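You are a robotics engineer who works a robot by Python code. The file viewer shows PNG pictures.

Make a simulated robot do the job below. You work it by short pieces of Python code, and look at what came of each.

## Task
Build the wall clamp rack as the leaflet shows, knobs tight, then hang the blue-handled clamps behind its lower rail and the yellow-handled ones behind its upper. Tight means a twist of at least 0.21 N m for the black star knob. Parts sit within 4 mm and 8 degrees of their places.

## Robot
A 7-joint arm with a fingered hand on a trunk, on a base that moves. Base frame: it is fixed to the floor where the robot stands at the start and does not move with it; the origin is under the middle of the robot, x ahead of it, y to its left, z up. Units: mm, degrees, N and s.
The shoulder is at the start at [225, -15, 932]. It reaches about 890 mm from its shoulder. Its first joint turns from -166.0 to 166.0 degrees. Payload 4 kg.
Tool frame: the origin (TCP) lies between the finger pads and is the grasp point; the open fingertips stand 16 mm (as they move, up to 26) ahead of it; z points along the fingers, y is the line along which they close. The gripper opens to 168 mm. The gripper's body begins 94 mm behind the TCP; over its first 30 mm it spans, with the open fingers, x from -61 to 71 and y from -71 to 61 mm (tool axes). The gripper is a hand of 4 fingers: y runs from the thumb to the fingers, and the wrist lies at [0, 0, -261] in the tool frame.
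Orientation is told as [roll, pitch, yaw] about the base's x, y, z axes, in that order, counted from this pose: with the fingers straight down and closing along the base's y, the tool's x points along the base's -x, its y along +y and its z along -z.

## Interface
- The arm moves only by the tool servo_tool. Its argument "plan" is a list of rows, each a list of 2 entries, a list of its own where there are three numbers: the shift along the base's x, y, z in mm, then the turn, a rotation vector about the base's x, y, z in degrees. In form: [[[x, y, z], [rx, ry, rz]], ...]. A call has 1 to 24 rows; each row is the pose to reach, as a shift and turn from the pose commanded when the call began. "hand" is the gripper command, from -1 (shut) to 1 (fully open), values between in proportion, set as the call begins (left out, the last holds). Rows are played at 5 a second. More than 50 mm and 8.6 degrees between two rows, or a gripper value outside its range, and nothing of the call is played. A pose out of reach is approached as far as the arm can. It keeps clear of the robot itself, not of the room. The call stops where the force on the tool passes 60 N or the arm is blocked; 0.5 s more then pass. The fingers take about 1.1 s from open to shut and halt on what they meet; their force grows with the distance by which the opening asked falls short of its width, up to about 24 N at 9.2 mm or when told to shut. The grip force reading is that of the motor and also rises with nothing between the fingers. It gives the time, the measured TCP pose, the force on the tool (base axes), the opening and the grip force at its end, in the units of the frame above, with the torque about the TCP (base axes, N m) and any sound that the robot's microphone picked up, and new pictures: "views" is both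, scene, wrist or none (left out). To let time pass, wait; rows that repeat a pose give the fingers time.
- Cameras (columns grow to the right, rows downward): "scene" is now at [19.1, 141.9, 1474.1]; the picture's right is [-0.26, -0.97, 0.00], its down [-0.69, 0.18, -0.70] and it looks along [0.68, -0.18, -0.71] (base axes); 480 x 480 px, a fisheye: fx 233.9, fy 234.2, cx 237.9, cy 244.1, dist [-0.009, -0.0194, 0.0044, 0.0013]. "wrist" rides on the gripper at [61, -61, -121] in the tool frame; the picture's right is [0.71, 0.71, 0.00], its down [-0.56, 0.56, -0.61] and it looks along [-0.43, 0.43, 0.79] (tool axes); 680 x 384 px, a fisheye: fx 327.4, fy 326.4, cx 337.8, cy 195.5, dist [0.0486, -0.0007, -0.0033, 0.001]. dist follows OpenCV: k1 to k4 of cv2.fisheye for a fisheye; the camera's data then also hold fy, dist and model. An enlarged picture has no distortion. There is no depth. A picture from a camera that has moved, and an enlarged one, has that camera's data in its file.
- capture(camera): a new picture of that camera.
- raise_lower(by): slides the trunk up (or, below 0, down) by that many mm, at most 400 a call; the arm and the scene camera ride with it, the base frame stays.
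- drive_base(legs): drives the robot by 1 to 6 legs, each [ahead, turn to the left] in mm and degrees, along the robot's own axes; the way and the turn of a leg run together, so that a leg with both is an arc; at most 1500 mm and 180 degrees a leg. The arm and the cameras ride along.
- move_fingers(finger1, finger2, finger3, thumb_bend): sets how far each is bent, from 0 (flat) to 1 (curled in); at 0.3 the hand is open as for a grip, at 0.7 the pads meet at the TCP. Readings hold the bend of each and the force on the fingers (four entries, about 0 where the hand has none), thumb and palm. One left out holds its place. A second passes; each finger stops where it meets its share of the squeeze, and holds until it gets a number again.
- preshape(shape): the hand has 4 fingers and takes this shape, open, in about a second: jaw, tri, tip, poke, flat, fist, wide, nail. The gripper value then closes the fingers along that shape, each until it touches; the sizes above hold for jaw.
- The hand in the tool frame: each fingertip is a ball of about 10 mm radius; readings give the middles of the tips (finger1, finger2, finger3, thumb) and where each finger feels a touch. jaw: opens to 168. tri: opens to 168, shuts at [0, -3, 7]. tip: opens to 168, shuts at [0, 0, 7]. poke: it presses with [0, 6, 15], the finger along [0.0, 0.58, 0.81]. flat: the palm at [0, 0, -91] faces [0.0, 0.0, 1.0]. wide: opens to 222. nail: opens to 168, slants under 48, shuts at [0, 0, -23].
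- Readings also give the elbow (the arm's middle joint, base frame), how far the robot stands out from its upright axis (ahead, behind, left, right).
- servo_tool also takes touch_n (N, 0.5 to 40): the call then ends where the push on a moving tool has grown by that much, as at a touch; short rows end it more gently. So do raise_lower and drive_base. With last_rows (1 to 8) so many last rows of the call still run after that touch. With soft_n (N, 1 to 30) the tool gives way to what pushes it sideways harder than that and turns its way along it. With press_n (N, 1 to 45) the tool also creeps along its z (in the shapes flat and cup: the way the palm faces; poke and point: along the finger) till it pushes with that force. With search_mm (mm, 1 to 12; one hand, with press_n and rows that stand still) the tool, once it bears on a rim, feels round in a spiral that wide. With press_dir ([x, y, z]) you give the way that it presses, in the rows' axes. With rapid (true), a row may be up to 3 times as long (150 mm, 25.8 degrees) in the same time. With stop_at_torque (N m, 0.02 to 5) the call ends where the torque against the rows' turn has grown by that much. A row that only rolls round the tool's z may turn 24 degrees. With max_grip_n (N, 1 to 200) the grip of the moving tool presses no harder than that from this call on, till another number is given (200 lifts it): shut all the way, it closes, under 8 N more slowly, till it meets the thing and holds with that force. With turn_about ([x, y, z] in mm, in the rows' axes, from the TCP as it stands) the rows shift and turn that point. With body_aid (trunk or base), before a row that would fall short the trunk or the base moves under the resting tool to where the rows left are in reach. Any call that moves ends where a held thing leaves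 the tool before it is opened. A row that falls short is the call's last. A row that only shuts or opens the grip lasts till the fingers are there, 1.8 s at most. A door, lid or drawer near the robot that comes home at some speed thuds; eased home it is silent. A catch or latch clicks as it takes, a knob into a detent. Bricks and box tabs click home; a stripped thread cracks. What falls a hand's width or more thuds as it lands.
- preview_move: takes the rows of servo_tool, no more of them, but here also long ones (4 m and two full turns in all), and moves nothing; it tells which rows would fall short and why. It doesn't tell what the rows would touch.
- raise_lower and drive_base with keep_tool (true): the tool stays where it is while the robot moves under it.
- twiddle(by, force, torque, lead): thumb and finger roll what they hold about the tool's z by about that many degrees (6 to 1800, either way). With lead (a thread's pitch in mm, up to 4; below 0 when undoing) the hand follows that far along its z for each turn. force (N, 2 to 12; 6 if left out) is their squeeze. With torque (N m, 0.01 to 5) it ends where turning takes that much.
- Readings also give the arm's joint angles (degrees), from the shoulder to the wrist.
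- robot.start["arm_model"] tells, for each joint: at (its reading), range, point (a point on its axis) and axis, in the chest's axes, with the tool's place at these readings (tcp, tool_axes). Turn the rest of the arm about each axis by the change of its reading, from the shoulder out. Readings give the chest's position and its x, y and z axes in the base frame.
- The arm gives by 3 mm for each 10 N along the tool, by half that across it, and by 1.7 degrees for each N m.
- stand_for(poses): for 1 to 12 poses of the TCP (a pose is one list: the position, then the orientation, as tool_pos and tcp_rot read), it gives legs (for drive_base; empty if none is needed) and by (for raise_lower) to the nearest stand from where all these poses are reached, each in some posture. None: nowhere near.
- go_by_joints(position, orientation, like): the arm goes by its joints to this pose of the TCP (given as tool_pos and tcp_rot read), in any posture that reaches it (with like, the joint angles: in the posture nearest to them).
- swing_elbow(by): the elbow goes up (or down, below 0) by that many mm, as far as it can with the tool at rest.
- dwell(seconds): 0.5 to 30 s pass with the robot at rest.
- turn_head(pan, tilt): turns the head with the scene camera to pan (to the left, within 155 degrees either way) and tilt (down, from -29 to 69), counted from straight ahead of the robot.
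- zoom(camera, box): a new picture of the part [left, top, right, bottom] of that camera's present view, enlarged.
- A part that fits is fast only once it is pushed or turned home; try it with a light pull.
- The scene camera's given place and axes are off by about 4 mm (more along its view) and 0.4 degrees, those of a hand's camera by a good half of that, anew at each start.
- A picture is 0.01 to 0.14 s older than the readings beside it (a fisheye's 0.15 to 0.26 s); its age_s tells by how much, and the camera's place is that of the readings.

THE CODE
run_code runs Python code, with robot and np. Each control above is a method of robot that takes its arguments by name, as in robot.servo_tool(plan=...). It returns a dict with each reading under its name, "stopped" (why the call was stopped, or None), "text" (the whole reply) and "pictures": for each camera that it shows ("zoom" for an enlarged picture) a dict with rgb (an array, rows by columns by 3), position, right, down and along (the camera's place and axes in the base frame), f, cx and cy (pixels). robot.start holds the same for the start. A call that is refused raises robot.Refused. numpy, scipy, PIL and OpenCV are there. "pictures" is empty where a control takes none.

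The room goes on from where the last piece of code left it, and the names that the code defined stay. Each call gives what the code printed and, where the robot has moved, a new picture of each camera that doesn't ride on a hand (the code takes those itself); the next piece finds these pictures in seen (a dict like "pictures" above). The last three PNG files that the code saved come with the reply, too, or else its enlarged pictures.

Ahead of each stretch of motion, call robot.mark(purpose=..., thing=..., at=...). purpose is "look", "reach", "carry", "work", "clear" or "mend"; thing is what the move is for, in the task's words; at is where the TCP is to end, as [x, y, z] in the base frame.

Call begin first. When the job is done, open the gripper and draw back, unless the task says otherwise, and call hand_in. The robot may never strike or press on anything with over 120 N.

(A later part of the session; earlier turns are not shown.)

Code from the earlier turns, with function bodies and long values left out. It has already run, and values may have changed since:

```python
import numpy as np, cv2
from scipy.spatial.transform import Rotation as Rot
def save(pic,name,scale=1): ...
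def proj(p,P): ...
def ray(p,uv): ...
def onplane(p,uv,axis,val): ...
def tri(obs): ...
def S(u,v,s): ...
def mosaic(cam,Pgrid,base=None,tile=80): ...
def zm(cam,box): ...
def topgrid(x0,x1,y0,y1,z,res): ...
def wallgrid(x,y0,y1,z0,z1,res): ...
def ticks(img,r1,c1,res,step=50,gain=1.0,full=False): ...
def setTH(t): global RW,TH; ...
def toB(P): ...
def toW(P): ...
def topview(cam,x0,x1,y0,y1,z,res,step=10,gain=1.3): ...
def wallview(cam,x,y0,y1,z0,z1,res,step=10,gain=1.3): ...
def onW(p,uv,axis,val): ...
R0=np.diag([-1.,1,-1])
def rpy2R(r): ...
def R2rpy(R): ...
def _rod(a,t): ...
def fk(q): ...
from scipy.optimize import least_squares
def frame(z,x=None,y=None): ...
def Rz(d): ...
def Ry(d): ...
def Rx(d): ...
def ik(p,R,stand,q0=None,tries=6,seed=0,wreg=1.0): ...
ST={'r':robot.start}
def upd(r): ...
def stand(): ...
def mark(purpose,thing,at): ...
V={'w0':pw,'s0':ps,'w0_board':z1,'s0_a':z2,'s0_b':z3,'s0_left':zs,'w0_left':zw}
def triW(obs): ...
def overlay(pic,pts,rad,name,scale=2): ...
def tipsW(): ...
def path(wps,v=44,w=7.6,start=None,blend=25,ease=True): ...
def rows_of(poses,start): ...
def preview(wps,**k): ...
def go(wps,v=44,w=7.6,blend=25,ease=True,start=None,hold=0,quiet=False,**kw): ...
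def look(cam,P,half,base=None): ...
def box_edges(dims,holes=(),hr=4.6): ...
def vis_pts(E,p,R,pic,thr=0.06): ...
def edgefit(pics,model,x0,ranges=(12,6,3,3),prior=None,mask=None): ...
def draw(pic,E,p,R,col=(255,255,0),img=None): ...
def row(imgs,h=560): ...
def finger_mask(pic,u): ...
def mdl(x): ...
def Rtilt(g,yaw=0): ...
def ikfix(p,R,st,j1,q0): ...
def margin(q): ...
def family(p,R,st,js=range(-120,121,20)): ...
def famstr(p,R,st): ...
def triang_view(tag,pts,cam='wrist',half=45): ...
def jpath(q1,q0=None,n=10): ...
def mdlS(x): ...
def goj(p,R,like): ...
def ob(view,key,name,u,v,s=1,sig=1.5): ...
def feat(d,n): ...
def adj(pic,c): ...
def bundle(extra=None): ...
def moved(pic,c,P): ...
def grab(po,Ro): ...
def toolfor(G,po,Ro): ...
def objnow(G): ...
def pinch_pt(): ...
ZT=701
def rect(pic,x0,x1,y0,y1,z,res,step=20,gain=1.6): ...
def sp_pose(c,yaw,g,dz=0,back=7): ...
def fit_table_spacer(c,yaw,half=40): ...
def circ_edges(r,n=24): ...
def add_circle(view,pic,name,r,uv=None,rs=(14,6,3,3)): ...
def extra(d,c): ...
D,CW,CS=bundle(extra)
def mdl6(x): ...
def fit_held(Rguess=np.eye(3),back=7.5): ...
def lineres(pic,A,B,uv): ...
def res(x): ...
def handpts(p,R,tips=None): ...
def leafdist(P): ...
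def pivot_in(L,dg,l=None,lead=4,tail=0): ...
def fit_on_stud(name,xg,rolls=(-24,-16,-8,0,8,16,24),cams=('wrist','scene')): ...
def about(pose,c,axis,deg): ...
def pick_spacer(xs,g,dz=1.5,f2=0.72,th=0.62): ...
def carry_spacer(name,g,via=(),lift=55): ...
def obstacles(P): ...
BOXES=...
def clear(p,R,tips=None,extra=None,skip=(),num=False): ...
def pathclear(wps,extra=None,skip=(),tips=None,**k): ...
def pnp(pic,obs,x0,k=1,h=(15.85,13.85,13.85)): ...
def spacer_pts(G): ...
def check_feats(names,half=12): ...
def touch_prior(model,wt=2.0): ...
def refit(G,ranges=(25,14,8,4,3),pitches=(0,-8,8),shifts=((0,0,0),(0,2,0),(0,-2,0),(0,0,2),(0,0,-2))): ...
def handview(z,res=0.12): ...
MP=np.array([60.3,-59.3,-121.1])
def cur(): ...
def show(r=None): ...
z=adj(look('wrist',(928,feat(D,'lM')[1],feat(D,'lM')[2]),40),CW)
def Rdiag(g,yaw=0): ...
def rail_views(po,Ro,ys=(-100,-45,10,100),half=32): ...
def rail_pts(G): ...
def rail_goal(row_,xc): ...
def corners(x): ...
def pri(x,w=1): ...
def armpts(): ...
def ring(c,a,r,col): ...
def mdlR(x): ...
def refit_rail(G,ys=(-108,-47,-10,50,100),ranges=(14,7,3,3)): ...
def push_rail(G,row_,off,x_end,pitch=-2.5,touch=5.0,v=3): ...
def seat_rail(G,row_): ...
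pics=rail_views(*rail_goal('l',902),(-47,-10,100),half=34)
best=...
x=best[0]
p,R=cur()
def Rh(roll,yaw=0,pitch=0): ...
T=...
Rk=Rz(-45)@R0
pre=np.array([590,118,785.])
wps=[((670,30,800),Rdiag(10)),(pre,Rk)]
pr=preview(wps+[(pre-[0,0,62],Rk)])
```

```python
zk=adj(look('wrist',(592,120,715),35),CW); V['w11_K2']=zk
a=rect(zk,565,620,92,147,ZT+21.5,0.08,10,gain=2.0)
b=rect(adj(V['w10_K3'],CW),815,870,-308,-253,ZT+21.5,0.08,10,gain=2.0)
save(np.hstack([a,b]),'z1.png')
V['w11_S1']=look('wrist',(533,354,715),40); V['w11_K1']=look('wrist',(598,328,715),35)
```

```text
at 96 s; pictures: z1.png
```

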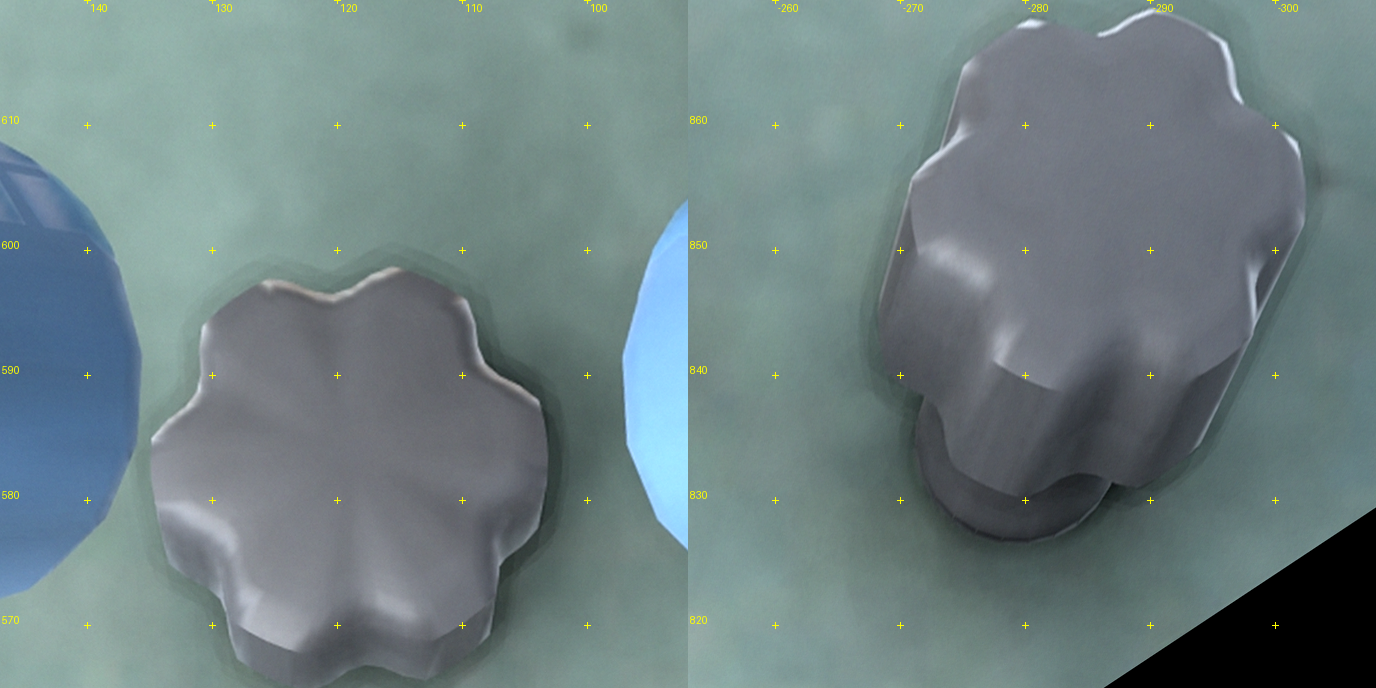

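```python
Rk=Rz(-27)@R0; Tg=np.array([583.1,119.1,ZT+15.5+6.5])
mark('reach','black star knob',Tg)
r=go([(Tg+[0,0,25],Rk),(Tg,Rk)],v=25,blend=10,hold=1)
r=upd(robot.servo_tool(plan=[[[0,0,0],[0,0,0]]]*2,hand=-1)); show()
save(adj(look('wrist',(583,119,715),35),CW),'z1.png',0.8)
```

```text
t 97.7 stop: - | W [584.  118.9 722.3] z [-0.001 -0.003 -1.   ] x [-0.891  0.453 -0.   ] | F [-0.5 -0.4  0. ] T [-0.02 -0.01 -0.01]
   w 47.3 bend [0.59, 0.59, 0.59, 0.59] ff [0.0, 0.0, 0.0, 0.0, 0.0, 0.1] q [24, -56, 22, 105, 0, 53, -32]
   tips [[31.7, 0.6, 5.9], [0.1, 32.6, 6.6], [-33.5, 0.4, 5.8], [-0.3, -32.8, 7.1]] touch None
   err [ 0.9 -0.2 -0.7] deg [-0.2  0.1  0.1]
t 99.2 stop: - | W [584.2 119.  722.6] z [-0.    -0.002 -1.   ] x [-0.891  0.454 -0.001] | F [ 0.7 -0.2 -0.4] T [ 0.02  0.01 -0.01]
   w 27.4 bend [0.65, 0.64, 0.65, 0.64] ff [16.1, 18.5, 16.2, 0.0, 19.7, 0.0] q [24, -56, 22, 105, 0, 53, -32]
   tips [[20.8, 0.0, 5.0], [0.4, 22.8, 6.5], [-20.8, 0.1, 4.8], [-0.2, -20.1, 5.1]] touch [[15.5, -1.2, 4.9], [1.5, 15.6, 6.7], [-14.7, 1.5, 5.0], [-1.1, -13.9, 5.9]]
    {'mean force': [-0.04, -0.02, 0.13]}
at 99 s; pictures: scene, z1.png
```

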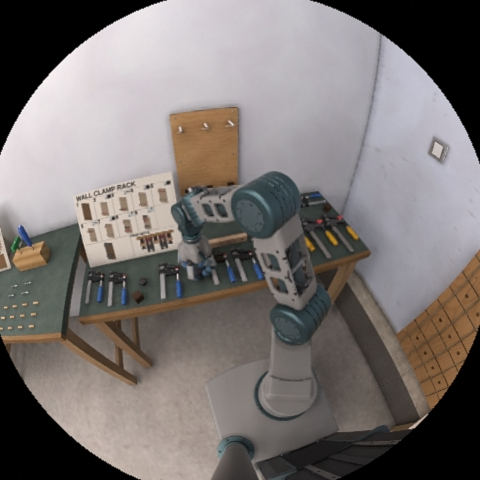

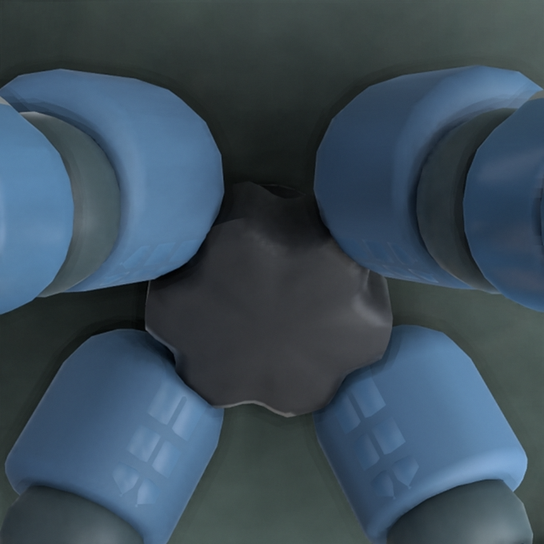

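```python
def star_edges(n=72,h=21.5):
    a=np.linspace(0,360,n,endpoint=False); d=abs((a+30)%60-30)
    def rr(a):
        d=abs((a+30)%60-30); return np.where(d<17,15.9,15.9-2.7*np.sin(np.clip((d-17)/13,0,1)*np.pi/2))
    def pts(a,z): return np.c_[rr(a)*np.cos(np.radians(a)),rr(a)*np.sin(np.radians(a)),np.full(len(a),z)]
    E=[]
    for z,top in((-h,True),(-9.2,False)):
        P=pts(a,z); T=pts(a+.5,z)-pts(a-.5,z); T/=np.linalg.norm(T,axis=1)[:,None]
        for i in range(n):
            nn=np.array([T[i,1],-T[i,0],0])
            if top: E.append((P[i:i+1],T[i:i+1],[np.array([0,0,-1.])]))
            elif d[i]<20: E.append((P[i:i+1],T[i:i+1],[nn+[0,0,0.25]]))
    return E
SE=star_edges()
def mdlK(x): return SE,np.array(x[:3]),Rot.from_rotvec(x[3:6],degrees=True).as_matrix()   # origin: hub end, z along the axis towards the stud
def fit_knob(G,ranges=(14,7,3,3),spins=(0,-15,15,30),wt=1.0):
    po,Ro=objnow(G); z=adj(look('wrist',po-Ro[:,2]*15,30),CW); best=None
    p,R=cur(); T=np.array([p+R@q for q in (ST['r'].get('touch') or []) if q is not None])
    def model(y): return SE,po+Ro@y[:3],Ro@Rot.from_rotvec(y[3:6],degrees=True).as_matrix()
    def pri(y):
        r=list(y*[.1,.1,.1,.15,.15,.001])
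        if len(T)==4:
            _,a,B=model(y); r+=list((B.T@(T.mean(0)-a))[:2]*2*wt)
        return np.array(r)
    for sp in spins:
        y,e,n=edgefit([z],model,[0,0,0,0,0,sp],ranges=ranges,mask=finger_mask,prior=pri)
        if best is None or n>best[2]: best=(y,e,n)
    y=best[0]; _,a,B=model(y); Gn=grab(a,B); print('knob change',y,round(best[1],2),best[2],'| in tool',Gn[0],'axis',np.round(Gn[1][:,2],3).tolist())
    return Gn,draw(z,*model(y),img=np.clip(z['rgb']*2.2,0,255).astype('u1'))
G=(np.array([0,0.5,22.]),np.eye(3))
p,R=cur(); tip=feat(D,'lR')+[0,0.6,0.5]; Rn=Rh(10,D['dyaw']); goal=tip-Rn@G[0]+[-16,0,0]
wps=[(p+[0,0,60],R),((730,-20,850),Rot.from_rotvec(0.55*Rot.from_matrix(Rn@R.T).as_rotvec()).as_matrix()@R),(goal+[-35,0,5],Rn),(goal,Rn)]
pathclear(wps); pr=preview(wps)
if 'every row' in pr['text']:
    mark('carry','black star knob',goal+[16,0,0]); r=go(wps,hold=2)
    G,im=fit_knob(G)
    w=adj(ST['w'],CW); im2=w['rgb'].copy()
    for n_ in ['lL','lM','lR','scBL','scBR','scML','scMR']:
        u=proj(w,toB(feat(D,n_))); cv2.circle(im2,(int(u[0]),int(u[1])),3,(255,0,0),1)
    save(row([im,im2],520),'z1.png')
```

```text
clear: table 14@0.0 railA 18@1.0 lR 24@1.0 railL 32@1.0 spR 50@1.0
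18 rows; every row is in reach
fingertips at the last pose, as now bent (base frame): [[851.0, 42.0, 825.0], [856.0, 18.0, 843.0], [856.0, 1.0, 817.0], [853.0, 25.0, 801.0]]
t 103.4 stop: - | W [844.6 -93.4 820.9] z [1.    0.004 0.006] x [-0.005  0.985  0.173] | F [-1.4  0.6 -0.2] T [ 0.01 -0.01  0.01]
   w 27.5 bend [0.65, 0.64, 0.65, 0.64] ff [18.7, 21.9, 18.8, 0.0, 22.2, 0.0] q [32, -35, 40, 118, 4, -69, 14]
   tips [[20.8, 0.0, 5.0], [0.2, 21.0, 7.0], [-20.8, 0.1, 4.8], [-0.2, -20.1, 5.1]] touch [[14.8, -0.5, 5.4], [1.2, 15.7, 7.1], [-14.8, 0.6, 5.0], [-1.0, -14.2, 5.7]]
    {'mean force': [0.61, 0.51, -0.32]}
   err [1.  2.1 0.2] deg [-0.  -0.3 -0. ]
knob change [  2.5  -0.8  -1.7  -1.5   5.6 -14.5] 0.4 23 | in tool [ 2.5 -0.3 20.3] axis [0.099, 0.013, 0.995]
at 103 s; pictures: scene, z1.png
```

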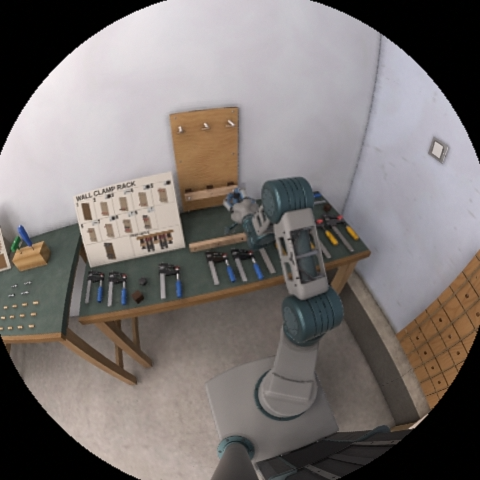

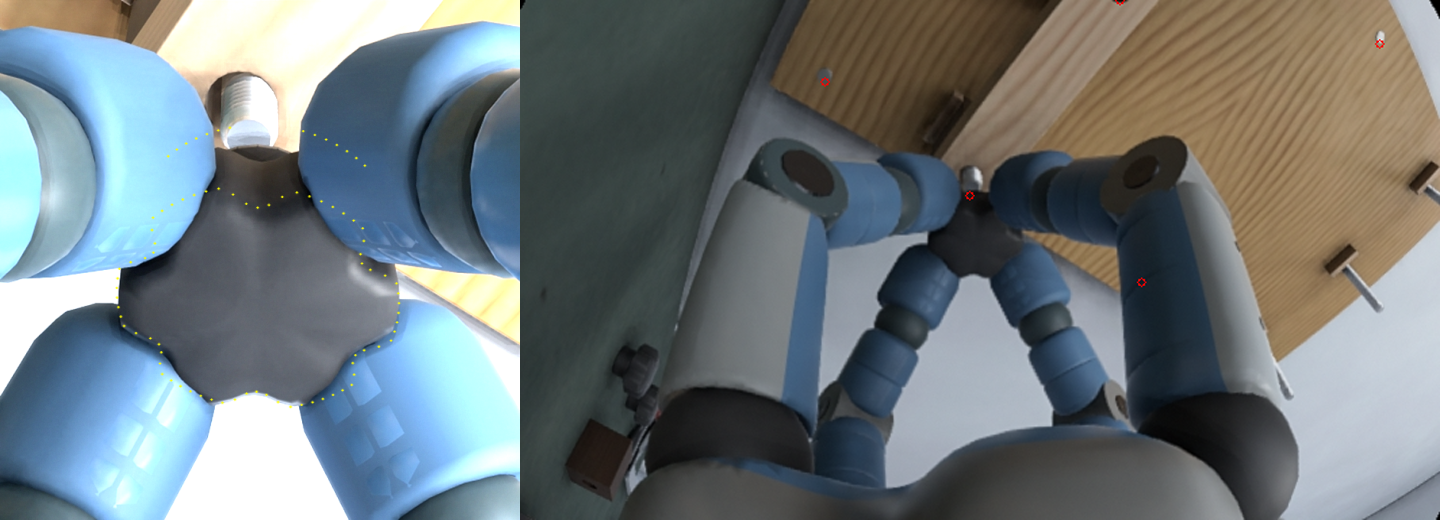

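```python
def check_feats(names,half=14,span=(0,3,-3,6,-6)):
    out=[]; ims=[]; obs=[]
    for n_ in names:
        P=feat(D,n_); q=adj(look('wrist',P,half),CW); rr=3.95 if n_[:2]=='sc' else 3.0
        f=lambda y:(circ_edges(y[2]),np.array([P[0],y[0],y[1]]),np.eye(3)); best=None
        for a in span:
          for b in span:
            y,e,n=edgefit([q],f,[P[1]+a,P[2]+b,rr],ranges=(16,8,3),prior=lambda y:[(y[2]-rr)*20])
            if best is None or n-3*e>best[2]-3*best[1]: best=(y,e,n)
        y=best[0]; print(n_,'off',(y[:2]-P[1:]).round(1),'r',round(y[2],2),round(best[1],2),best[2]); out.append(y[:2]-P[1:]); ims.append(draw(q,*f(y))); obs.append((q,n_,proj(q,toB([P[0],y[0],y[1]]))))
    ST['fobs']=obs
    return np.array(out),ims
off,ims=check_feats(['scBL','scML','uL','uM'])
z=adj(look('wrist',feat(D,'lR'),14),CW); im=z['rgb'].copy()
for dx in (0,11):
    for a in np.linspace(0,6.28,24):
        u=proj(z,toB(feat(D,'lR')+[dx,(3 if dx==0 else 4)*np.cos(a),(3 if dx==0 else 4)*np.sin(a)])); cv2.circle(im,(int(u[0]),int(u[1])),2,(255,0,0),-1)
save(row(ims+[im],320),'z1.png'); print(ST['r']['tool_pos'],toB(cur()[0]),z['age_s'])
```

```text
Traceback (most recent call last):
  File "code87", line 14, in <module>
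    off,ims=check_feats(['scBL','scML','uL','uM'])
            ~~~~~~~~~~~^^^^^^^^^^^^^^^^^^^^^^^^^^^
  File "code87", line 5, in check_feats
    P=feat(D,n_); q=adj(look('wrist',P,half),CW); rr=3.95 if n_[:2]=='sc' else 3.0
                        ~~~~^^^^^^^^^^^^^^^^
Refused: -189.87702744108316 is not a number from 0 to 384
at 103 s; pictures: none, as the robot has not moved
```

```python
def inview(names):
    w=adj(ST['w'],CW); o=[]
    for n_ in names:
        u=proj(w,toB(feat(D,n_)))
        if 8<u[0]<672 and 8<u[1]<376: o.append(n_); print(n_,u.round(0),end='; ')
    print(); return o
inview(['scBL','scBR','scML','scMR','uL','uM','uR','lR','lL'])
off,ims=check_feats(['scBR','scML','uM'])
z=adj(look('wrist',feat(D,'lR'),14),CW); im=z['rgb'].copy()
for dx in (0,11):
    for a in np.linspace(0,6.28,24):
        u=proj(z,toB(feat(D,'lR')+[dx,(3 if dx==0 else 4)*np.cos(a),(3 if dx==0 else 4)*np.sin(a)])); cv2.circle(im,(int(u[0]),int(u[1])),2,(255,0,0),-1)
save(row(ims+[im],380),'z1.png'); print(ST['r']['tool_pos'],toB(cur()[0]),z['age_s'])
```

```text
scBR [226.  61.]; scML [635.  33.]; scMR [460. 208.]; uM [634. 232.]; uR [567. 296.]; lR [333. 145.]; 
scBR off [ 2.9 -2. ] r 3.91 0.5 25
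scML off [ 2.6 -3.7] r 3.78 0.43 24
uM off [ 3.6 -1.9] r 2.96 0.05 24
[848.0, 19.4, 821.4] [849.4  23.6 820.9] 0.188
at 103 s; pictures: z1.png
```

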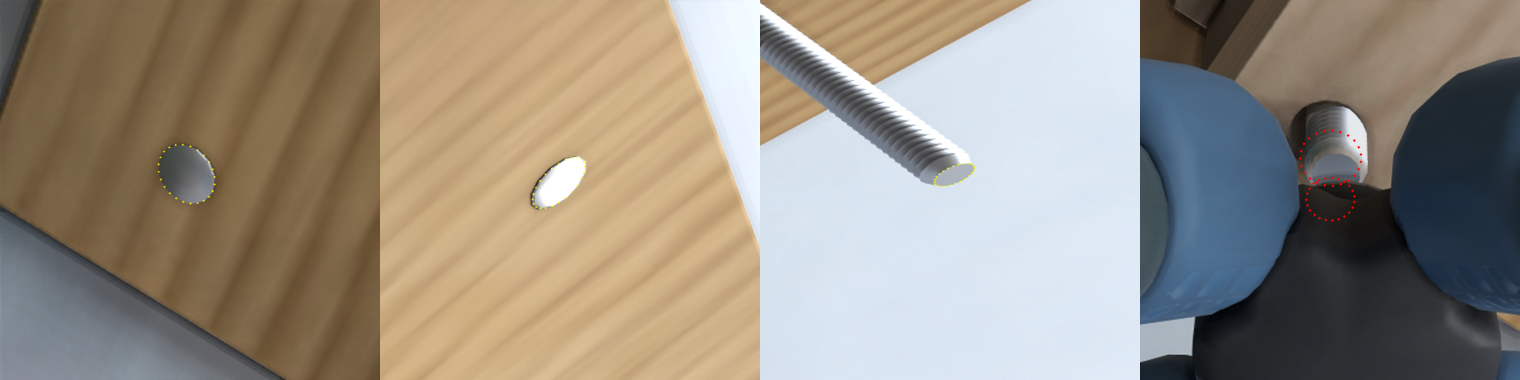

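```python
def reg3(obs):
    def res(o): return np.r_[np.concatenate([(proj(q,toB(feat(D,n_)+o))-uv)*np.linalg.norm(toB(feat(D,n_))-q['position'])/q['f']/(0.3+0.002*np.linalg.norm(toB(feat(D,n_))-q['position'])) for q,n_,uv in obs]),o/4]
    o=least_squares(res,np.zeros(3)); print('offset',o.x,'res',np.abs(o.fun[:-3]).max().round(1)); return o.x
obs=ST['fobs']+[(z,'lR',np.array(S(195,171,380/680)))]
OFF=reg3(obs)
tip=feat(D,'lR')+OFF; print(tip,cur()[0])
# knob: refit with the axis tied to the hand
zk=adj(look('wrist',objnow(G)[0]-[15,0,0],30),CW); p,R=cur()
def model(y): return SE,p+R@y[:3],R@Rot.from_rotvec(y[3:6],degrees=True).as_matrix()
for wa in (0.2,3):
    y,e,n=edgefit([zk],model,[0,0.5,21,0,0,-15],ranges=(12,6,3,3),mask=finger_mask,prior=lambda y:np.r_[y[3:5]*wa,(y[2]-21)*.5]); print(y,e,n)
save(draw(zk,*model(y),img=np.clip(zk['rgb']*2.2,0,255).astype('u1')),'z1.png',0.9)
```

```text
offset [ 0.5  3.2 -2. ] res 1.5
[882.1 -92.8 818.6] [844.6 -93.4 820.9]
[ -0.1  -3.   20.5   8.1   0.5 -14. ] 0.5285209413400718 21
[  1.6  -0.4  20.8   0.    3.8 -15.1] 0.5352224039267836 20
at 103 s; pictures: z1.png
```

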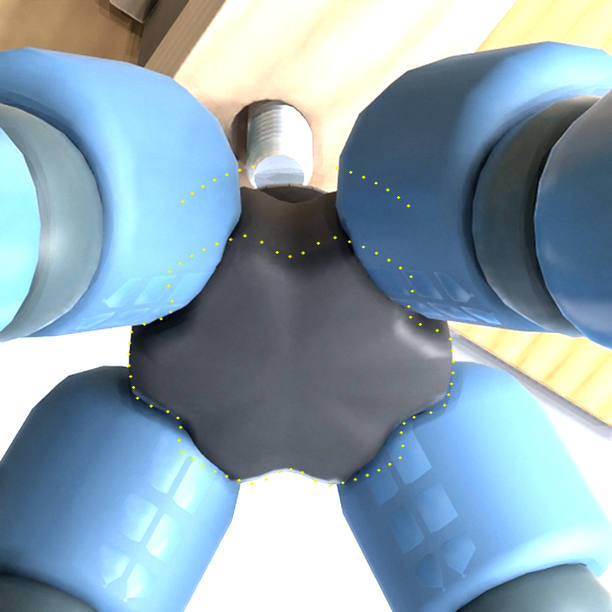

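```python
G=(np.array([0.2,0.2,21.2]),Rz(-15))
im=np.clip(zk['rgb']*2.2,0,255).astype('u1')
for a in np.linspace(0,6.28,60):
    u=proj(zk,toB(p+R@(G[0]+[9.5*np.cos(a),9.5*np.sin(a),0]))); cv2.circle(im,(int(u[0]),int(u[1])),1,(255,0,0),-1)
po,Ro=objnow(G); save(draw(zk,SE,po,Ro,img=im),'z1.png',0.8)
Rn=Rh(10,D['dyaw']); a1=(tip+[-3,0,0]-Rn@G[0],Rn)
r=go([a1],v=8,hold=1,quiet=True); print(objnow(G)[0]-tip)
p,R=cur(); a2=(tip+[7,0,0]-Rn@G[0],Rn)
r=go([a2],v=1.5,ease=False,touch_n=3.0); print(objnow(G)[0]-tip)
```

```text
[-4.2 -0.5 -0.4]
t 105.7 stop: stopped in row 4: the force on the tool changed by as much as was aske | W [861.1 -92.9 815.3] z [ 1.     0.004 -0.007] x [-0.003  0.984  0.176] | F [-0.1  0.6  0. ] T [-0.   -0.01  0.01]
   w 27.1 bend [0.65, 0.64, 0.65, 0.64] ff [18.9, 22.8, 19.3, 0.0, 21.6, 0.1] q [32, -35, 42, 114, 4, -66, 13]
   tips [[20.8, 0.0, 5.0], [-0.4, 21.3, 6.0], [-20.8, 0.1, 4.8], [0.4, -20.3, 5.8]] touch [[15.3, -1.4, 5.5], [1.4, 15.4, 5.4], [-14.9, 1.4, 4.9], [-1.0, -13.9, 5.7]]
   err [-6.8  0.2 -3. ] deg [ 0.1  0.4 -0. ]
[ 0.2  0.2 -3.2]
at 106 s; pictures: scene, z1.png
```

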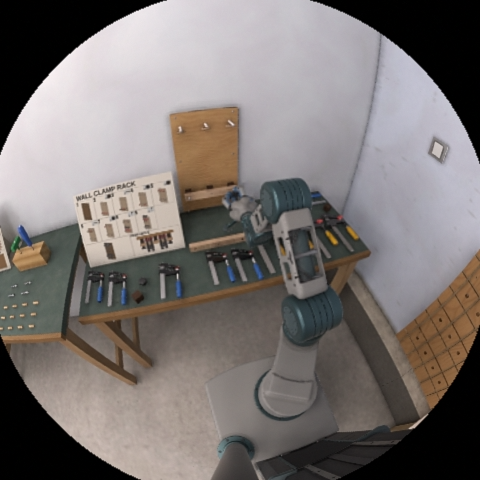

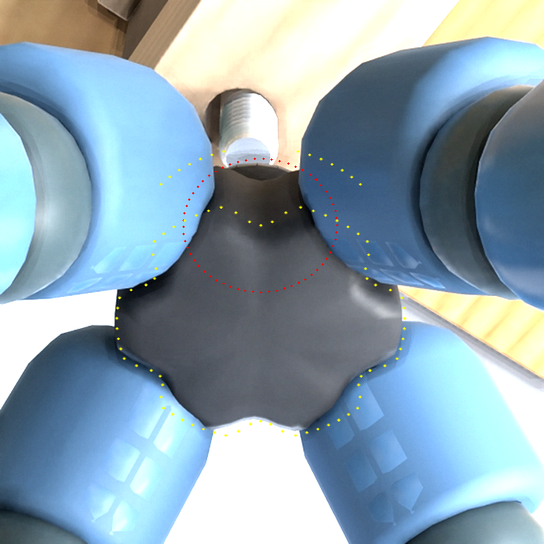

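```python
off,ims=check_feats(['scBR','scML','uM']); OFF2=reg3(ST['fobs']); print(objnow(G)[0]-feat(D,'lR')-OFF2)
print(ST['r']['tool_pos'],toB(cur()[0]),ST['r']['tcp_rot'],R2rpy(RW@cur()[1]))
save(look('wrist',tip,18),'z1.png',0.8)
```

```text
scBR off [ 3.  -4.6] r 3.9 0.48 25
scML off [ 2.6 -6. ] r 3.83 0.5 22
uM off [ 3.1 -5.4] r 2.96 0.04 25
offset [ 0.5  3.  -4.9] res 0.8
[ 0.1  0.4 -0.3]
[865.0, 23.7, 818.5] [865.7  26.4 815.3] [89.7, 10.1, -81.9] [ 89.6  10.1 -81.9]
at 106 s; pictures: z1.png
```

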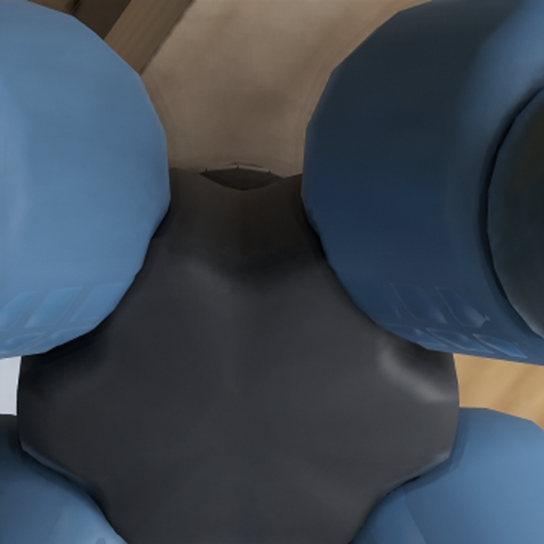

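```python
src11=r'''
def upd(r,pred=None):
    if 'tool_pos' in r:
        ST['r']=r; p=toW(r['tool_pos']); R=RW.T@rpy2R(r['tcp_rot'])
        if pred is not None and not r['stopped'] and np.linalg.norm(r['contact_force'])<2.5 and np.linalg.norm(p-pred)<4: p=pred+0.55*(p-pred)
        ST['est']=(p,R)
    return r
def cur(): return ST['est'][0].copy(),ST['est'][1].copy()
def fixcam(q):
    p,R=cur(); q=dict(q); q['position']=toB(p+R@MP); return q
def wrist():
    return adj(fixcam(robot.capture(camera='wrist')['pictures']['wrist']),CW)
def look(cam,P,half,base=None):
    base=base or robot.capture(camera=cam)['pictures'][cam]
    B=toB(P); uv=proj(base,B); h=max(half/np.linalg.norm(B-base['position'])*base['f'],20)
    H,W=base['rgb'].shape[:2]
    box=[max(0,uv[0]-h),max(0,uv[1]-h),min(W,uv[0]+h),min(H,uv[1]+h)]
    z=zm(cam,box); z['tool']=cur(); z['cam']=cam
    return fixcam(z) if cam=='wrist' else z
def go(wps,v=44,w=7.6,blend=25,ease=True,start=None,hold=0,quiet=False,**kw):
    start=start or cur()
    poses=path(wps,v=v,w=w,start=start,blend=blend,ease=ease); poses+= [poses[-1]]*hold
    nch=int(np.ceil(len(poses)/24)); per=int(np.ceil(len(poses)/nch))
    for i in range(0,len(poses),per):
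        ch=poses[i:i+per]
        r=upd(robot.servo_tool(plan=rows_of(ch,start),**kw),None if 'press_n' in kw else ch[-1][0]); kw.pop('hand',None)
        start=ch[-1]
        if r['stopped']: break
    ST['cmd']=start if not r['stopped'] else None
    if not quiet:
        show(); p,R=cur(); print('   err',(p-poses[-1][0]).round(1),'deg',Rot.from_matrix(R@poses[-1][1].T).as_rotvec(degrees=True).round(1))
    return r
def still(n=1,**kw): return upd(robot.servo_tool(plan=[[[0,0,0],[0,0,0]]]*n,**kw),cur()[0])
def roll_rows(deg,step=20,axis=None):
    axis=Rz(D['dyaw'])[:,0] if axis is None else axis
    n=int(np.ceil(abs(deg)/step)); return [[[0,0,0],toB(axis*deg*(i+1)/n).tolist()] for i in range(n)]
'''
open('h.py','a').write(src11); exec(src11); upd(ST['r'])
mark('work','black star knob',cur()[0]+[10,0,0]); x0=cur()[0][0]
r=upd(robot.servo_tool(plan=[[[0,0,0],[0,0,0]]]*2+roll_rows(150,18),press_n=5,stop_at_torque=0.15)); show(); print(cur()[0][0]-x0); print(r['text'][:300])
```

```text
t 108.4 stop: - | W [866.7 -96.2 820.3] z [ 1.    -0.001  0.002] x [-0.002 -0.943  0.334] | F [-4.3  1.4  4.3] T [-0.03  0.01 -0.01]
   w 26.9 bend [0.65, 0.65, 0.65, 0.64] ff [19.3, 23.0, 21.0, 0.1, 22.7, 0.1] q [8, 10, 45, 115, -46, -63, 117]
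   tips [[20.8, 0.0, 5.0], [-0.4, 21.3, 6.0], [-20.8, 0.1, 4.8], [0.4, -20.3, 5.8]] touch [[15.1, -1.2, 5.4], [1.0, 14.5, 6.8], [-14.5, 1.5, 4.8], [-0.8, -14.5, 6.2]]
6.6501578583004175
clock: 108.4
tool_pos: [871.7, 23.8, 820.3]
tcp_rot: [-90.1, 19.5, 97.8]
contact_force: [-4.5, 0.8, 4.3]
wrist_torque: [-0.03, 0.01, -0.01]
grip_width: 26.9
gripper_force: 23.8
shape: jaw
bend: [0.65, 0.65, 0.65, 0.64]
finger forces: [19.3, 23.0, 21.0, 0.1, 22.7, 0.1]
fingertips: [[20.8, 0.0, 5.0],
at 108 s; pictures: scene
```

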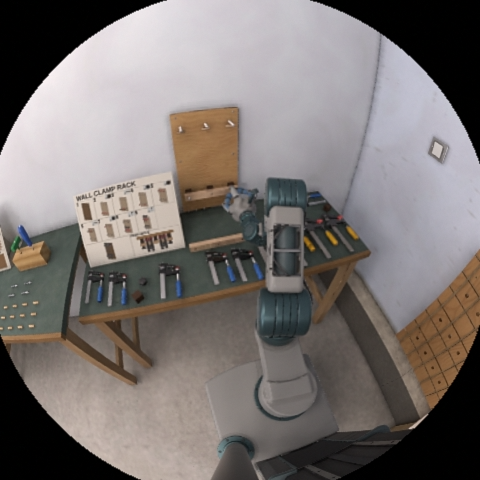

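```python
print(ST['r']["joints allow a turn about the tool's z of"]); x0=cur()[0][0]
rows=[[toB([0,0.3,1.2]).tolist(),q[1]] for q in roll_rows(100,18)]
print(robot.preview_move(plan=rows)['text'][:200])
r=upd(robot.servo_tool(plan=rows,press_n=4,stop_at_torque=0.15)); show(); print(cur()[0][0]-x0)
save(row([look('scene',(890,-96,821),60)['rgb'],wrist()['rgb']],480),'z1.png')
```

```text
[60.0, -340.0]
would fall short: row 5, 6 (row 5: joint 7 at its end (1 is at the shoulder); short by 1.0 mm and 19.0 degrees; another posture of the arm reaches the last pose; with body_aid the robot looks for a pl
t 109.7 stop: - | W [866.8 -96.7 820.3] z [1.    0.001 0.001] x [ 0.001 -0.722 -0.692] | F [-2.6 -0.4 -0.3] T [-0.01  0.   -0.02]
   w 26.9 bend [0.65, 0.65, 0.65, 0.64] ff [20.0, 23.7, 20.6, 0.1, 21.6, 0.0] q [-2, 26, 47, 113, -55, -58, 174]
   tips [[20.8, 0.0, 5.0], [-0.4, 21.3, 6.0], [-20.8, 0.1, 4.8], [0.4, -20.3, 5.8]] touch [[14.6, -1.1, 4.8], [0.9, 14.9, 6.3], [-15.0, 1.7, 5.0], [-1.9, -13.8, 5.7]]
    {'out of reach, approached as far as the arm can': 'row 4 (row 4: joint 7 at its end (1 is at the shoulder); short by 0.0 mm and 3.0 degrees)'}
0.14312407423278728
at 110 s; pictures: scene, z1.png
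```

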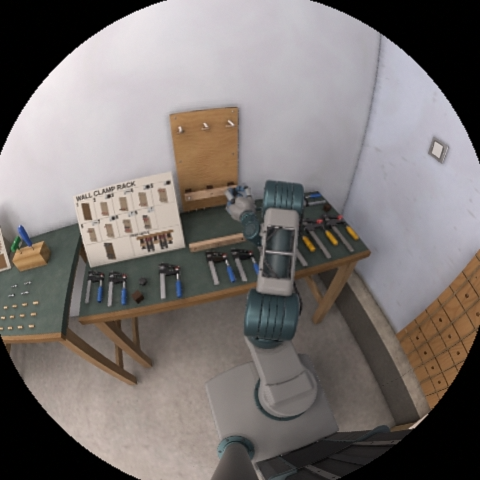

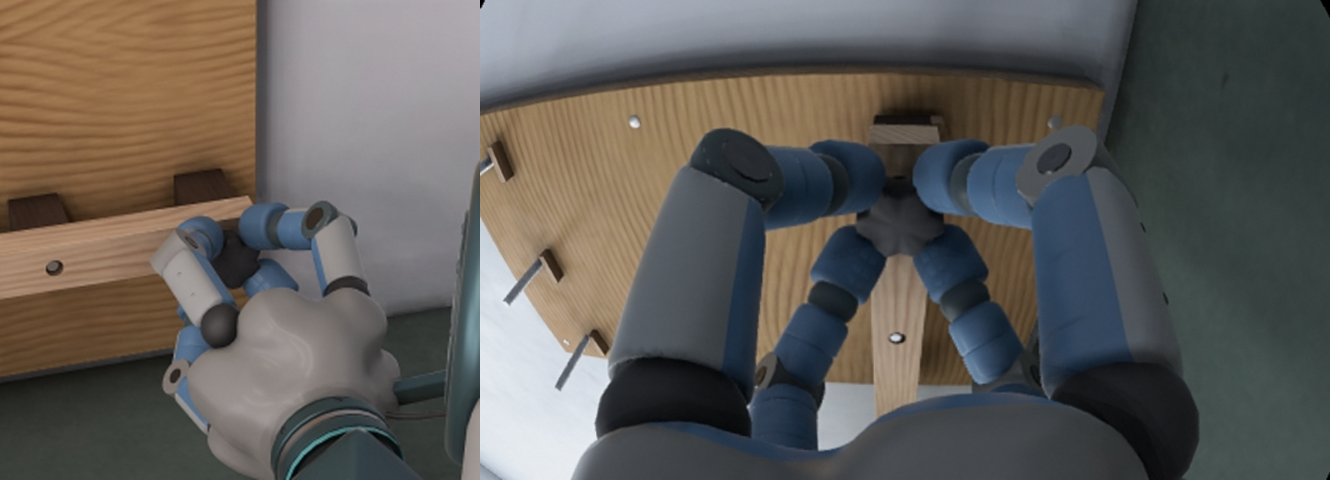

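```python
p,R=cur()
r=upd(robot.servo_tool(plan=[[toB([-d,0,0]).tolist(),[0,0,0]] for d in (1,2,3)]+[[toB([-3,0,0]).tolist(),[0,0,0]]]*2)); show(); print(cur()[0]-p)
```

```text
t 110.7 stop: - | W [866.5 -96.6 820.3] z [1.    0.003 0.003] x [ 0.004 -0.728 -0.686] | F [ 2.4 -0.6 -0.1] T [ 0.04 -0.02 -0.01]
   w 26.9 bend [0.65, 0.65, 0.65, 0.64] ff [19.8, 23.2, 20.4, 0.0, 21.6, 0.0] q [-6, 32, 48, 112, -57, -57, 171]
   tips [[20.8, 0.0, 5.0], [-0.4, 21.3, 6.0], [-20.8, 0.1, 4.8], [0.4, -20.3, 5.8]] touch [[14.7, -0.7, 5.0], [0.6, 14.9, 5.8], [-15.1, 1.5, 4.7], [-0.9, -13.5, 5.0]]
    {'mean force': [2.45, -0.83, 0.23]}
[-0.3  0.   0. ]
at 111 s; pictures: scene
```

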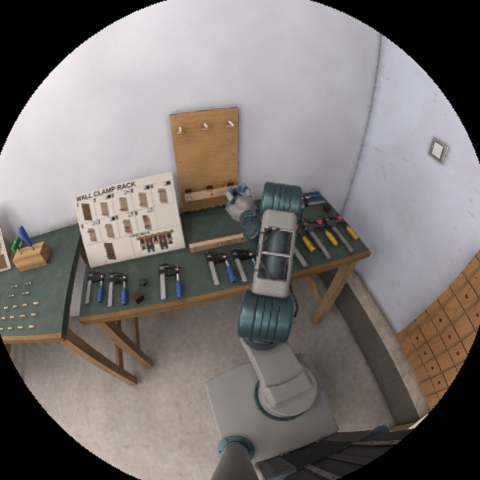

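```python
mark('work','black star knob',cur()[0]+[-25,0,0])
still(2,hand=-0.45)
p,R=cur(); Rn=Rh(90,D['dyaw']+12)
wps=[(p+[-18,0,0],R),(p+[-36,0,0],Rn)]; preview(wps,w=8.3)
r=go(wps,w=8.3,blend=8)
r=upd(robot.preshape(shape='poke')); show(); print(r['text'][:0])
save(row([look('scene',(850,-96,821),110)['rgb'],wrist()['rgb']],520),'z1.png')
```

```text
18 rows; every row is in reach
fingertips at the last pose, as now bent (base frame): [[841.0, 22.0, 853.0], [852.0, -9.0, 820.0], [840.0, 22.0, 788.0], [829.0, 53.0, 820.0]]
t 116.0 stop: - | W [830.1 -96.3 820.3] z [0.977 0.211 0.   ] x [-0.001  0.002  1.   ] | F [ 1.2 -0.4 -0.6] T [-0.01 -0.03  0.  ]
   w 48.5 bend [0.59, 0.59, 0.59, 0.58] ff [0.0, 0.1, 0.0, 0.0, 0.0, 0.0] q [-5, 43, 52, 112, -78, -37, 20]
   tips [[33.5, 0.2, 6.1], [-0.2, 33.0, 7.3], [-31.1, 0.0, 5.8], [-0.5, -33.2, 6.1]] touch None
   err [-0.1  0.2 -0.1] deg [-0.1 -0.  -0. ]
t 117.6 stop: - | W [829.9 -95.8 820.4] z [0.977 0.213 0.002] x [-0.002  0.003  1.   ] | F [0.7 0.  0.5] T [ 0.    0.   -0.03]
   w 0.1 bend [0.73, 0.73, 0.73, 0.7] ff [0.0, 0.1, 0.0, 0.0, 0.0, 0.0] q [-5, 43, 52, 112, -78, -37, 20]
   tips [[20.3, -0.5, -23.6], [0.5, 19.0, -22.2], [-20.4, -0.4, -24.2], [-0.5, 4.9, 5.2]] touch None
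at 118 s; pictures: scene, z1.png
```

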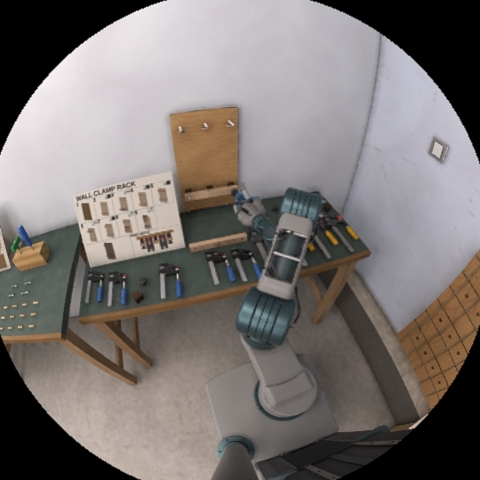

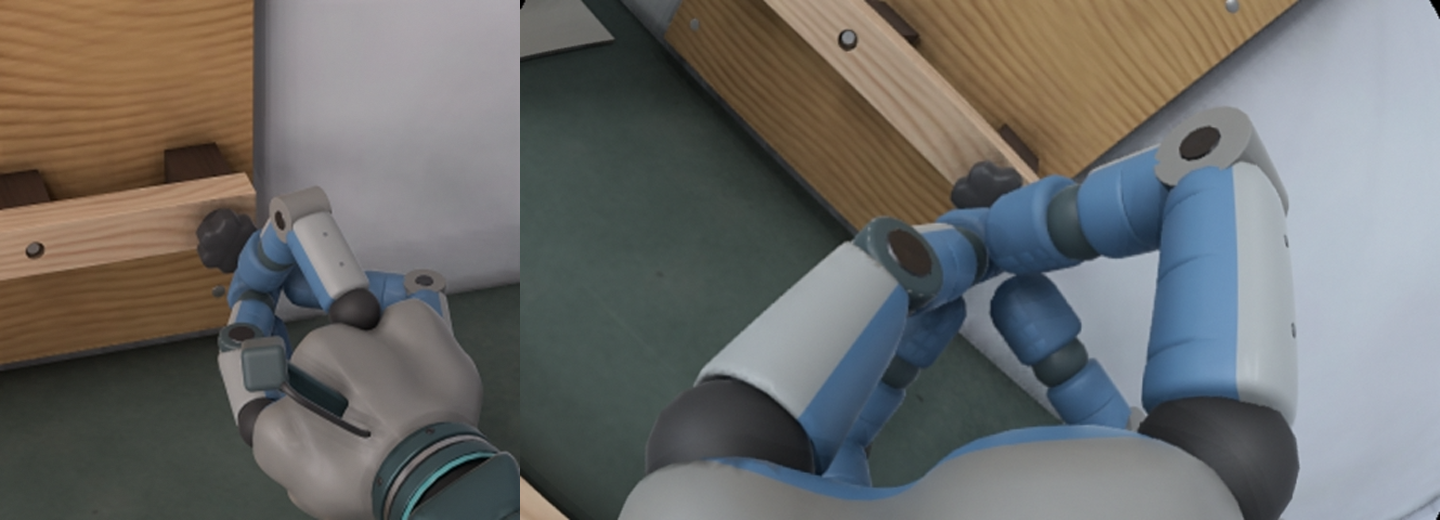

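```python
KC=np.array([866.5,-96.5,820.4]); p,R=cur(); cpt=np.array([0,7.5,14.5])
start_pt=KC+[-5,9,0]
r=go([(start_pt-R@cpt,R)],v=20,quiet=True)
p,R=cur(); r=go([(p+[10,0,0],R)],v=2.5,ease=False,touch_n=3)
p,R=cur(); tch=ST['r'].get('touch'); c=p+R@tch[3]; print('contact',c,c-KC)
```

```text
t 120.0 stop: stopped in row 4: the force on the tool changed by as much as was aske | W [852.4 -81.7 820.7] z [0.978 0.21  0.001] x [-0.001  0.001  1.   ] | F [-2.  -0.6  1. ] T [0.03 0.03 0.  ]
   w 0.1 bend [0.73, 0.73, 0.73, 0.7] ff [0.1, 0.0, 0.0, 0.1, 1.6, 0.0] q [-6, 40, 53, 108, -73, -39, 26]
   tips [[21.4, -0.4, -26.5], [0.4, 20.4, -26.5], [-20.5, 0.1, -26.2], [0.0, 0.4, 7.0]] touch [None, None, None, [0.4, 1.6, 15.8]]
   err [-2.2  1.7  0.2] deg [-0.   0.  -0.4]
contact [868.1 -80.  821.1] [ 1.6 16.5  0.7]
at 120 s; pictures: scene
```

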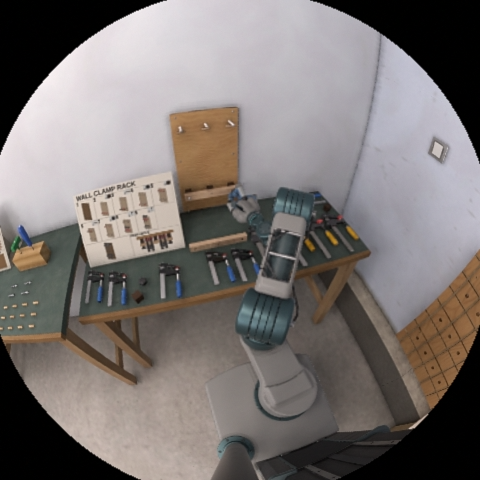

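```python
def knob_gap(cam='scene',name='lR',half=22):
    t_=feat(D,name); return look(cam,(878,t_[1],t_[2]),half)
p,R=cur(); r=go([(p+[-2.5,0,0],R),(p+[-2.5,-7,0],R)],v=5,blend=0,ease=False,quiet=True)
a=knob_gap()['rgb']; aw=knob_gap('wrist')['rgb']
p,R=cur(); r=go([(p+[6,0,0],R)],v=2,ease=False,touch_n=3)
p,R=cur(); c=p+R@ST['r']['touch'][3]; print('contact',c-KC)
def orbit_rows(c0,turns,rad=9.0,step=40,hold=0):
    a0=np.arctan2(c0[1],c0[0]); n=int(round(turns*360/step)); rows=[[[0,0,0],[0,0,0]]]*hold
    for i in range(1,n+1):
        a=a0+np.radians(step*i); rows.append([toB([0,rad*np.cos(a)-c0[0],rad*np.sin(a)-c0[1]]).tolist(),[0,0,0]])
    return rows
c0=(c-KC)[1:]
if 5<np.linalg.norm(c0)<13:
    r=upd(robot.servo_tool(plan=orbit_rows(c0,22/9,hold=2),press_n=6,press_dir=toB([1,0,0]).tolist())); show()
    p,R=cur(); print('contact',p+R@ST['r']['touch'][3]-KC)
save(row([a,aw,knob_gap()['rgb'],knob_gap('wrist')['rgb']],380),'z1.png')
```

```text
t 121.7 stop: stopped in row 3: the force on the tool changed by as much as was aske | W [851.1 -87.4 820.6] z [0.976 0.22  0.001] x [-0.001  0.001  1.   ] | F [0.4 4.  0. ] T [-0.    0.04  0.05]
   w 0.1 bend [0.73, 0.73, 0.73, 0.7] ff [0.0, 0.1, 0.0, 0.0, 4.6, 0.0] q [-5, 40, 53, 107, -73, -38, 26]
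   tips [[21.4, -0.4, -26.5], [0.4, 20.4, -26.5], [-20.5, 0.1, -26.2], [-0.1, -1.3, 7.4]] touch [None, None, None, [-3.6, -0.6, 17.4]]
   err [-3.9  0.6  0.3] deg [ 0.  -0.   0.3]
contact [ 1.4 13.5 -3.4]
at 122 s; pictures: scene, z1.png
```

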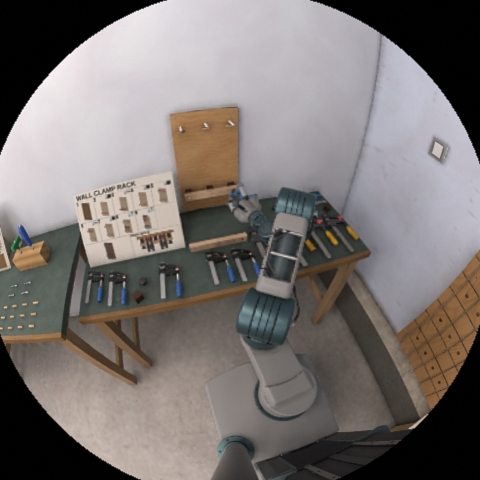

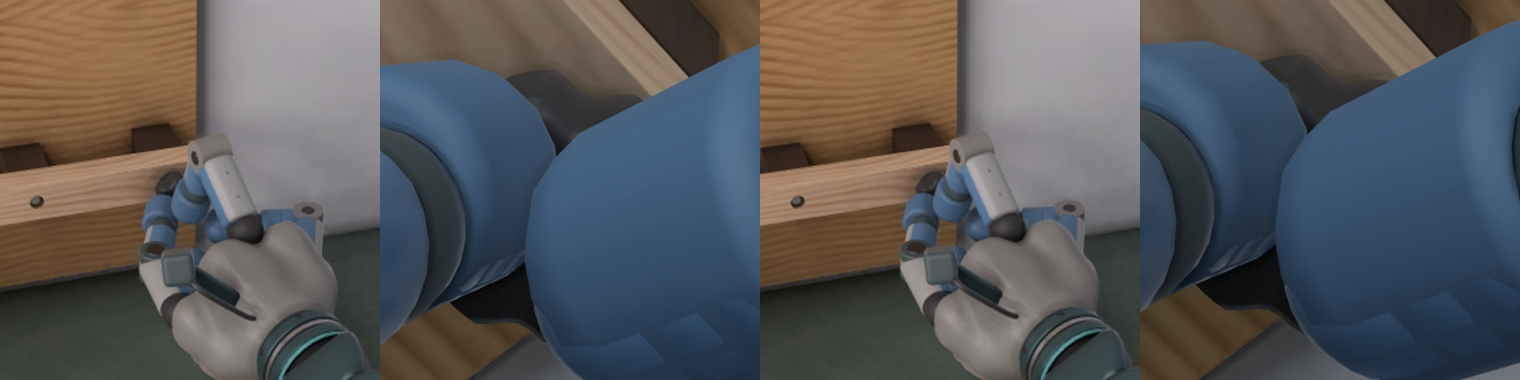

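```python
p,R=cur(); tgt=np.array([845.0,-91.8,820.4])
r=go([(np.array([845.5,p[1],p[2]]),R),(tgt,R)],v=6,blend=0,ease=False,quiet=True)
p,R=cur(); r=go([(p+[8,0,0],R)],v=2,ease=False,touch_n=3)
p,R=cur(); c=p+R@ST['r']['touch'][3]; print('contact',c-KC)
c0=np.array([(c-KC)[1],(p-KC)[2]]); x_before=p[0]
if 5<np.linalg.norm(c0)<11.5 and abs(toW(ST['r']['contact_force'])[1])<2.5:
    r=upd(robot.servo_tool(plan=orbit_rows(c0,22/9,rad=8.5,hold=2),press_n=6,press_dir=toB([1,0,0]).tolist())); show()
    p,R=cur(); print('contact',p+R@ST['r']['touch'][3]-KC)
save(row([knob_gap()['rgb'],knob_gap('wrist')['rgb']],380),'z1.png')
```

```text
t 124.0 stop: stopped in row 4: the force on the tool changed by as much as was aske | W [849.2 -93.6 818.5] z [0.977 0.211 0.001] x [-0.001  0.001  1.   ] | F [-2.3  1.3 -0.5] T [0.02 0.01 0.02]
   w 0.1 bend [0.73, 0.73, 0.73, 0.7] ff [0.0, 0.0, 0.0, 0.0, 2.3, 0.0] q [-5, 40, 53, 107, -73, -38, 26]
   tips [[21.4, -0.4, -26.5], [0.4, 20.4, -26.5], [-20.5, 0.1, -26.2], [-0.2, 1.2, 6.9]] touch [None, None, None, [-0.4, 0.1, 17.6]]
   err [-2.8  2.2 -0.3] deg [ 0.1  0.1 -0.1]
contact [-0.1  6.5 -2.3]
t 129.2 stop: - | W [ 848.6 -103.8  827.6] z [0.976 0.22  0.002] x [-0.002 -0.     1.   ] | F [-10.4   3.2   1.6] T [ 0.01 -0.02  0.2 ]
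   w 0.1 bend [0.73, 0.73, 0.73, 0.7] ff [0.0, 0.0, 0.1, 0.1, 9.7, 0.0] q [-3, 40, 52, 106, -73, -36, 27]
   tips [[21.4, -0.4, -26.5], [0.4, 20.4, -26.5], [-20.5, 0.1, -26.2], [0.0, -4.6, 9.8]] touch [None, None, None, [-0.2, -5.5, 20.1]]
contact [0.5 2.5 7. ]
at 129 s; pictures: scene, z1.png
```

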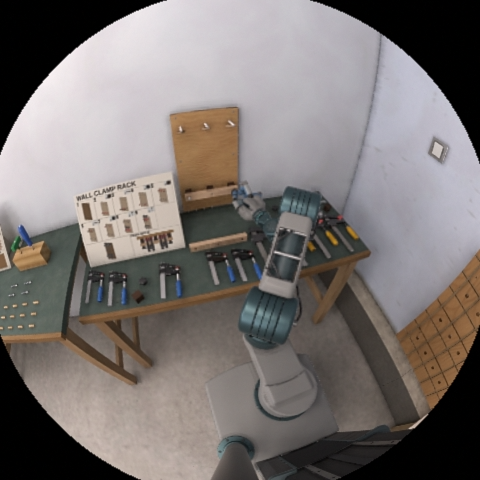

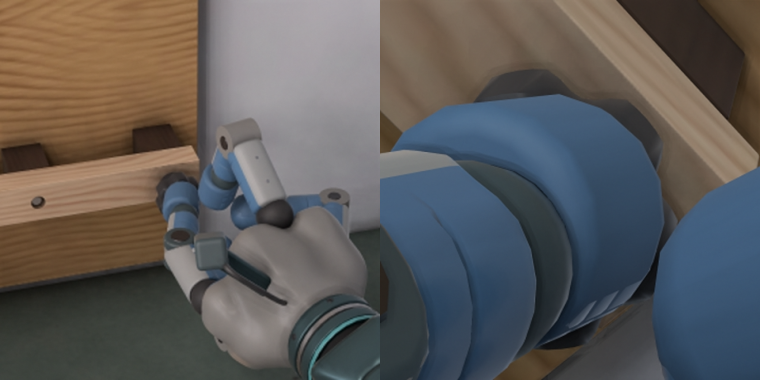

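```python
p,R=cur(); mark('work','black star knob',KC+[4,0,0])
Rn=Rh(2,D['dyaw']); pre=KC+[-24,0,0]
r=go([(p+[-14,0,0],R),(pre+[-6,0,0],Rh(50,D['dyaw']+4))],w=8.3,blend=8,quiet=True)
r=upd(robot.preshape(shape='jaw'))
pathclear([(pre,Rn)],tips=[[60,0,7],[0,60,7],[-60,0,7],[0,-60,7]])
r=go([(pre,Rn)],w=8.3,hand=-0.45,hold=1)
Gk=grab(KC+[22,0,0],Rn@Rz(-15))
zk=adj(look('wrist',KC+[8,0,0],30),CW); best=None
def modelW(y): return SE,np.array(y[:3]),Rn@Rz(y[3])
for sp in range(0,60,10):
  for dx in (0,3):
    y,e,n=edgefit([zk],modelW,[888+dx,*KC[1:],sp],ranges=(14,7,3,3),mask=finger_mask,prior=lambda y:(y[1:3]-KC[1:])*1.5)
    if best is None or n>best[2]: best=(y,e,n)
print(best); save(draw(zk,*modelW(best[0]),img=np.clip(zk['rgb']*2,0,255).astype('u1')),'z1.png',0.8)
```

```text
clear: railA 8@1.0 table 28@1.0 railL 32@1.0 lM 42@1.0 lR 52@0.0
t 134.2 stop: - | W [841.8 -95.9 820.5] z [1.    0.005 0.003] x [-0.005  0.999  0.031] | F [0.1 0.2 0.9] T [-0.06 -0.02  0.  ]
   w 46.1 bend [0.6, 0.6, 0.61, 0.59] ff [0.0, 0.1, 0.0, 0.0, 0.1, 0.1] q [-19, 53, 50, 111, -66, -51, -58]
   tips [[30.0, -0.3, 4.6], [0.1, 30.3, 5.1], [-28.4, 0.4, 4.8], [-0.6, -30.2, 6.2]] touch None
   err [-0.7  0.6  0.1] deg [-0.2 -0.2  0.1]
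(array([887.3, -95.7, 818.5,  31.8]), 0.6041839929889672, 51)
at 134 s; pictures: scene, z1.png
```

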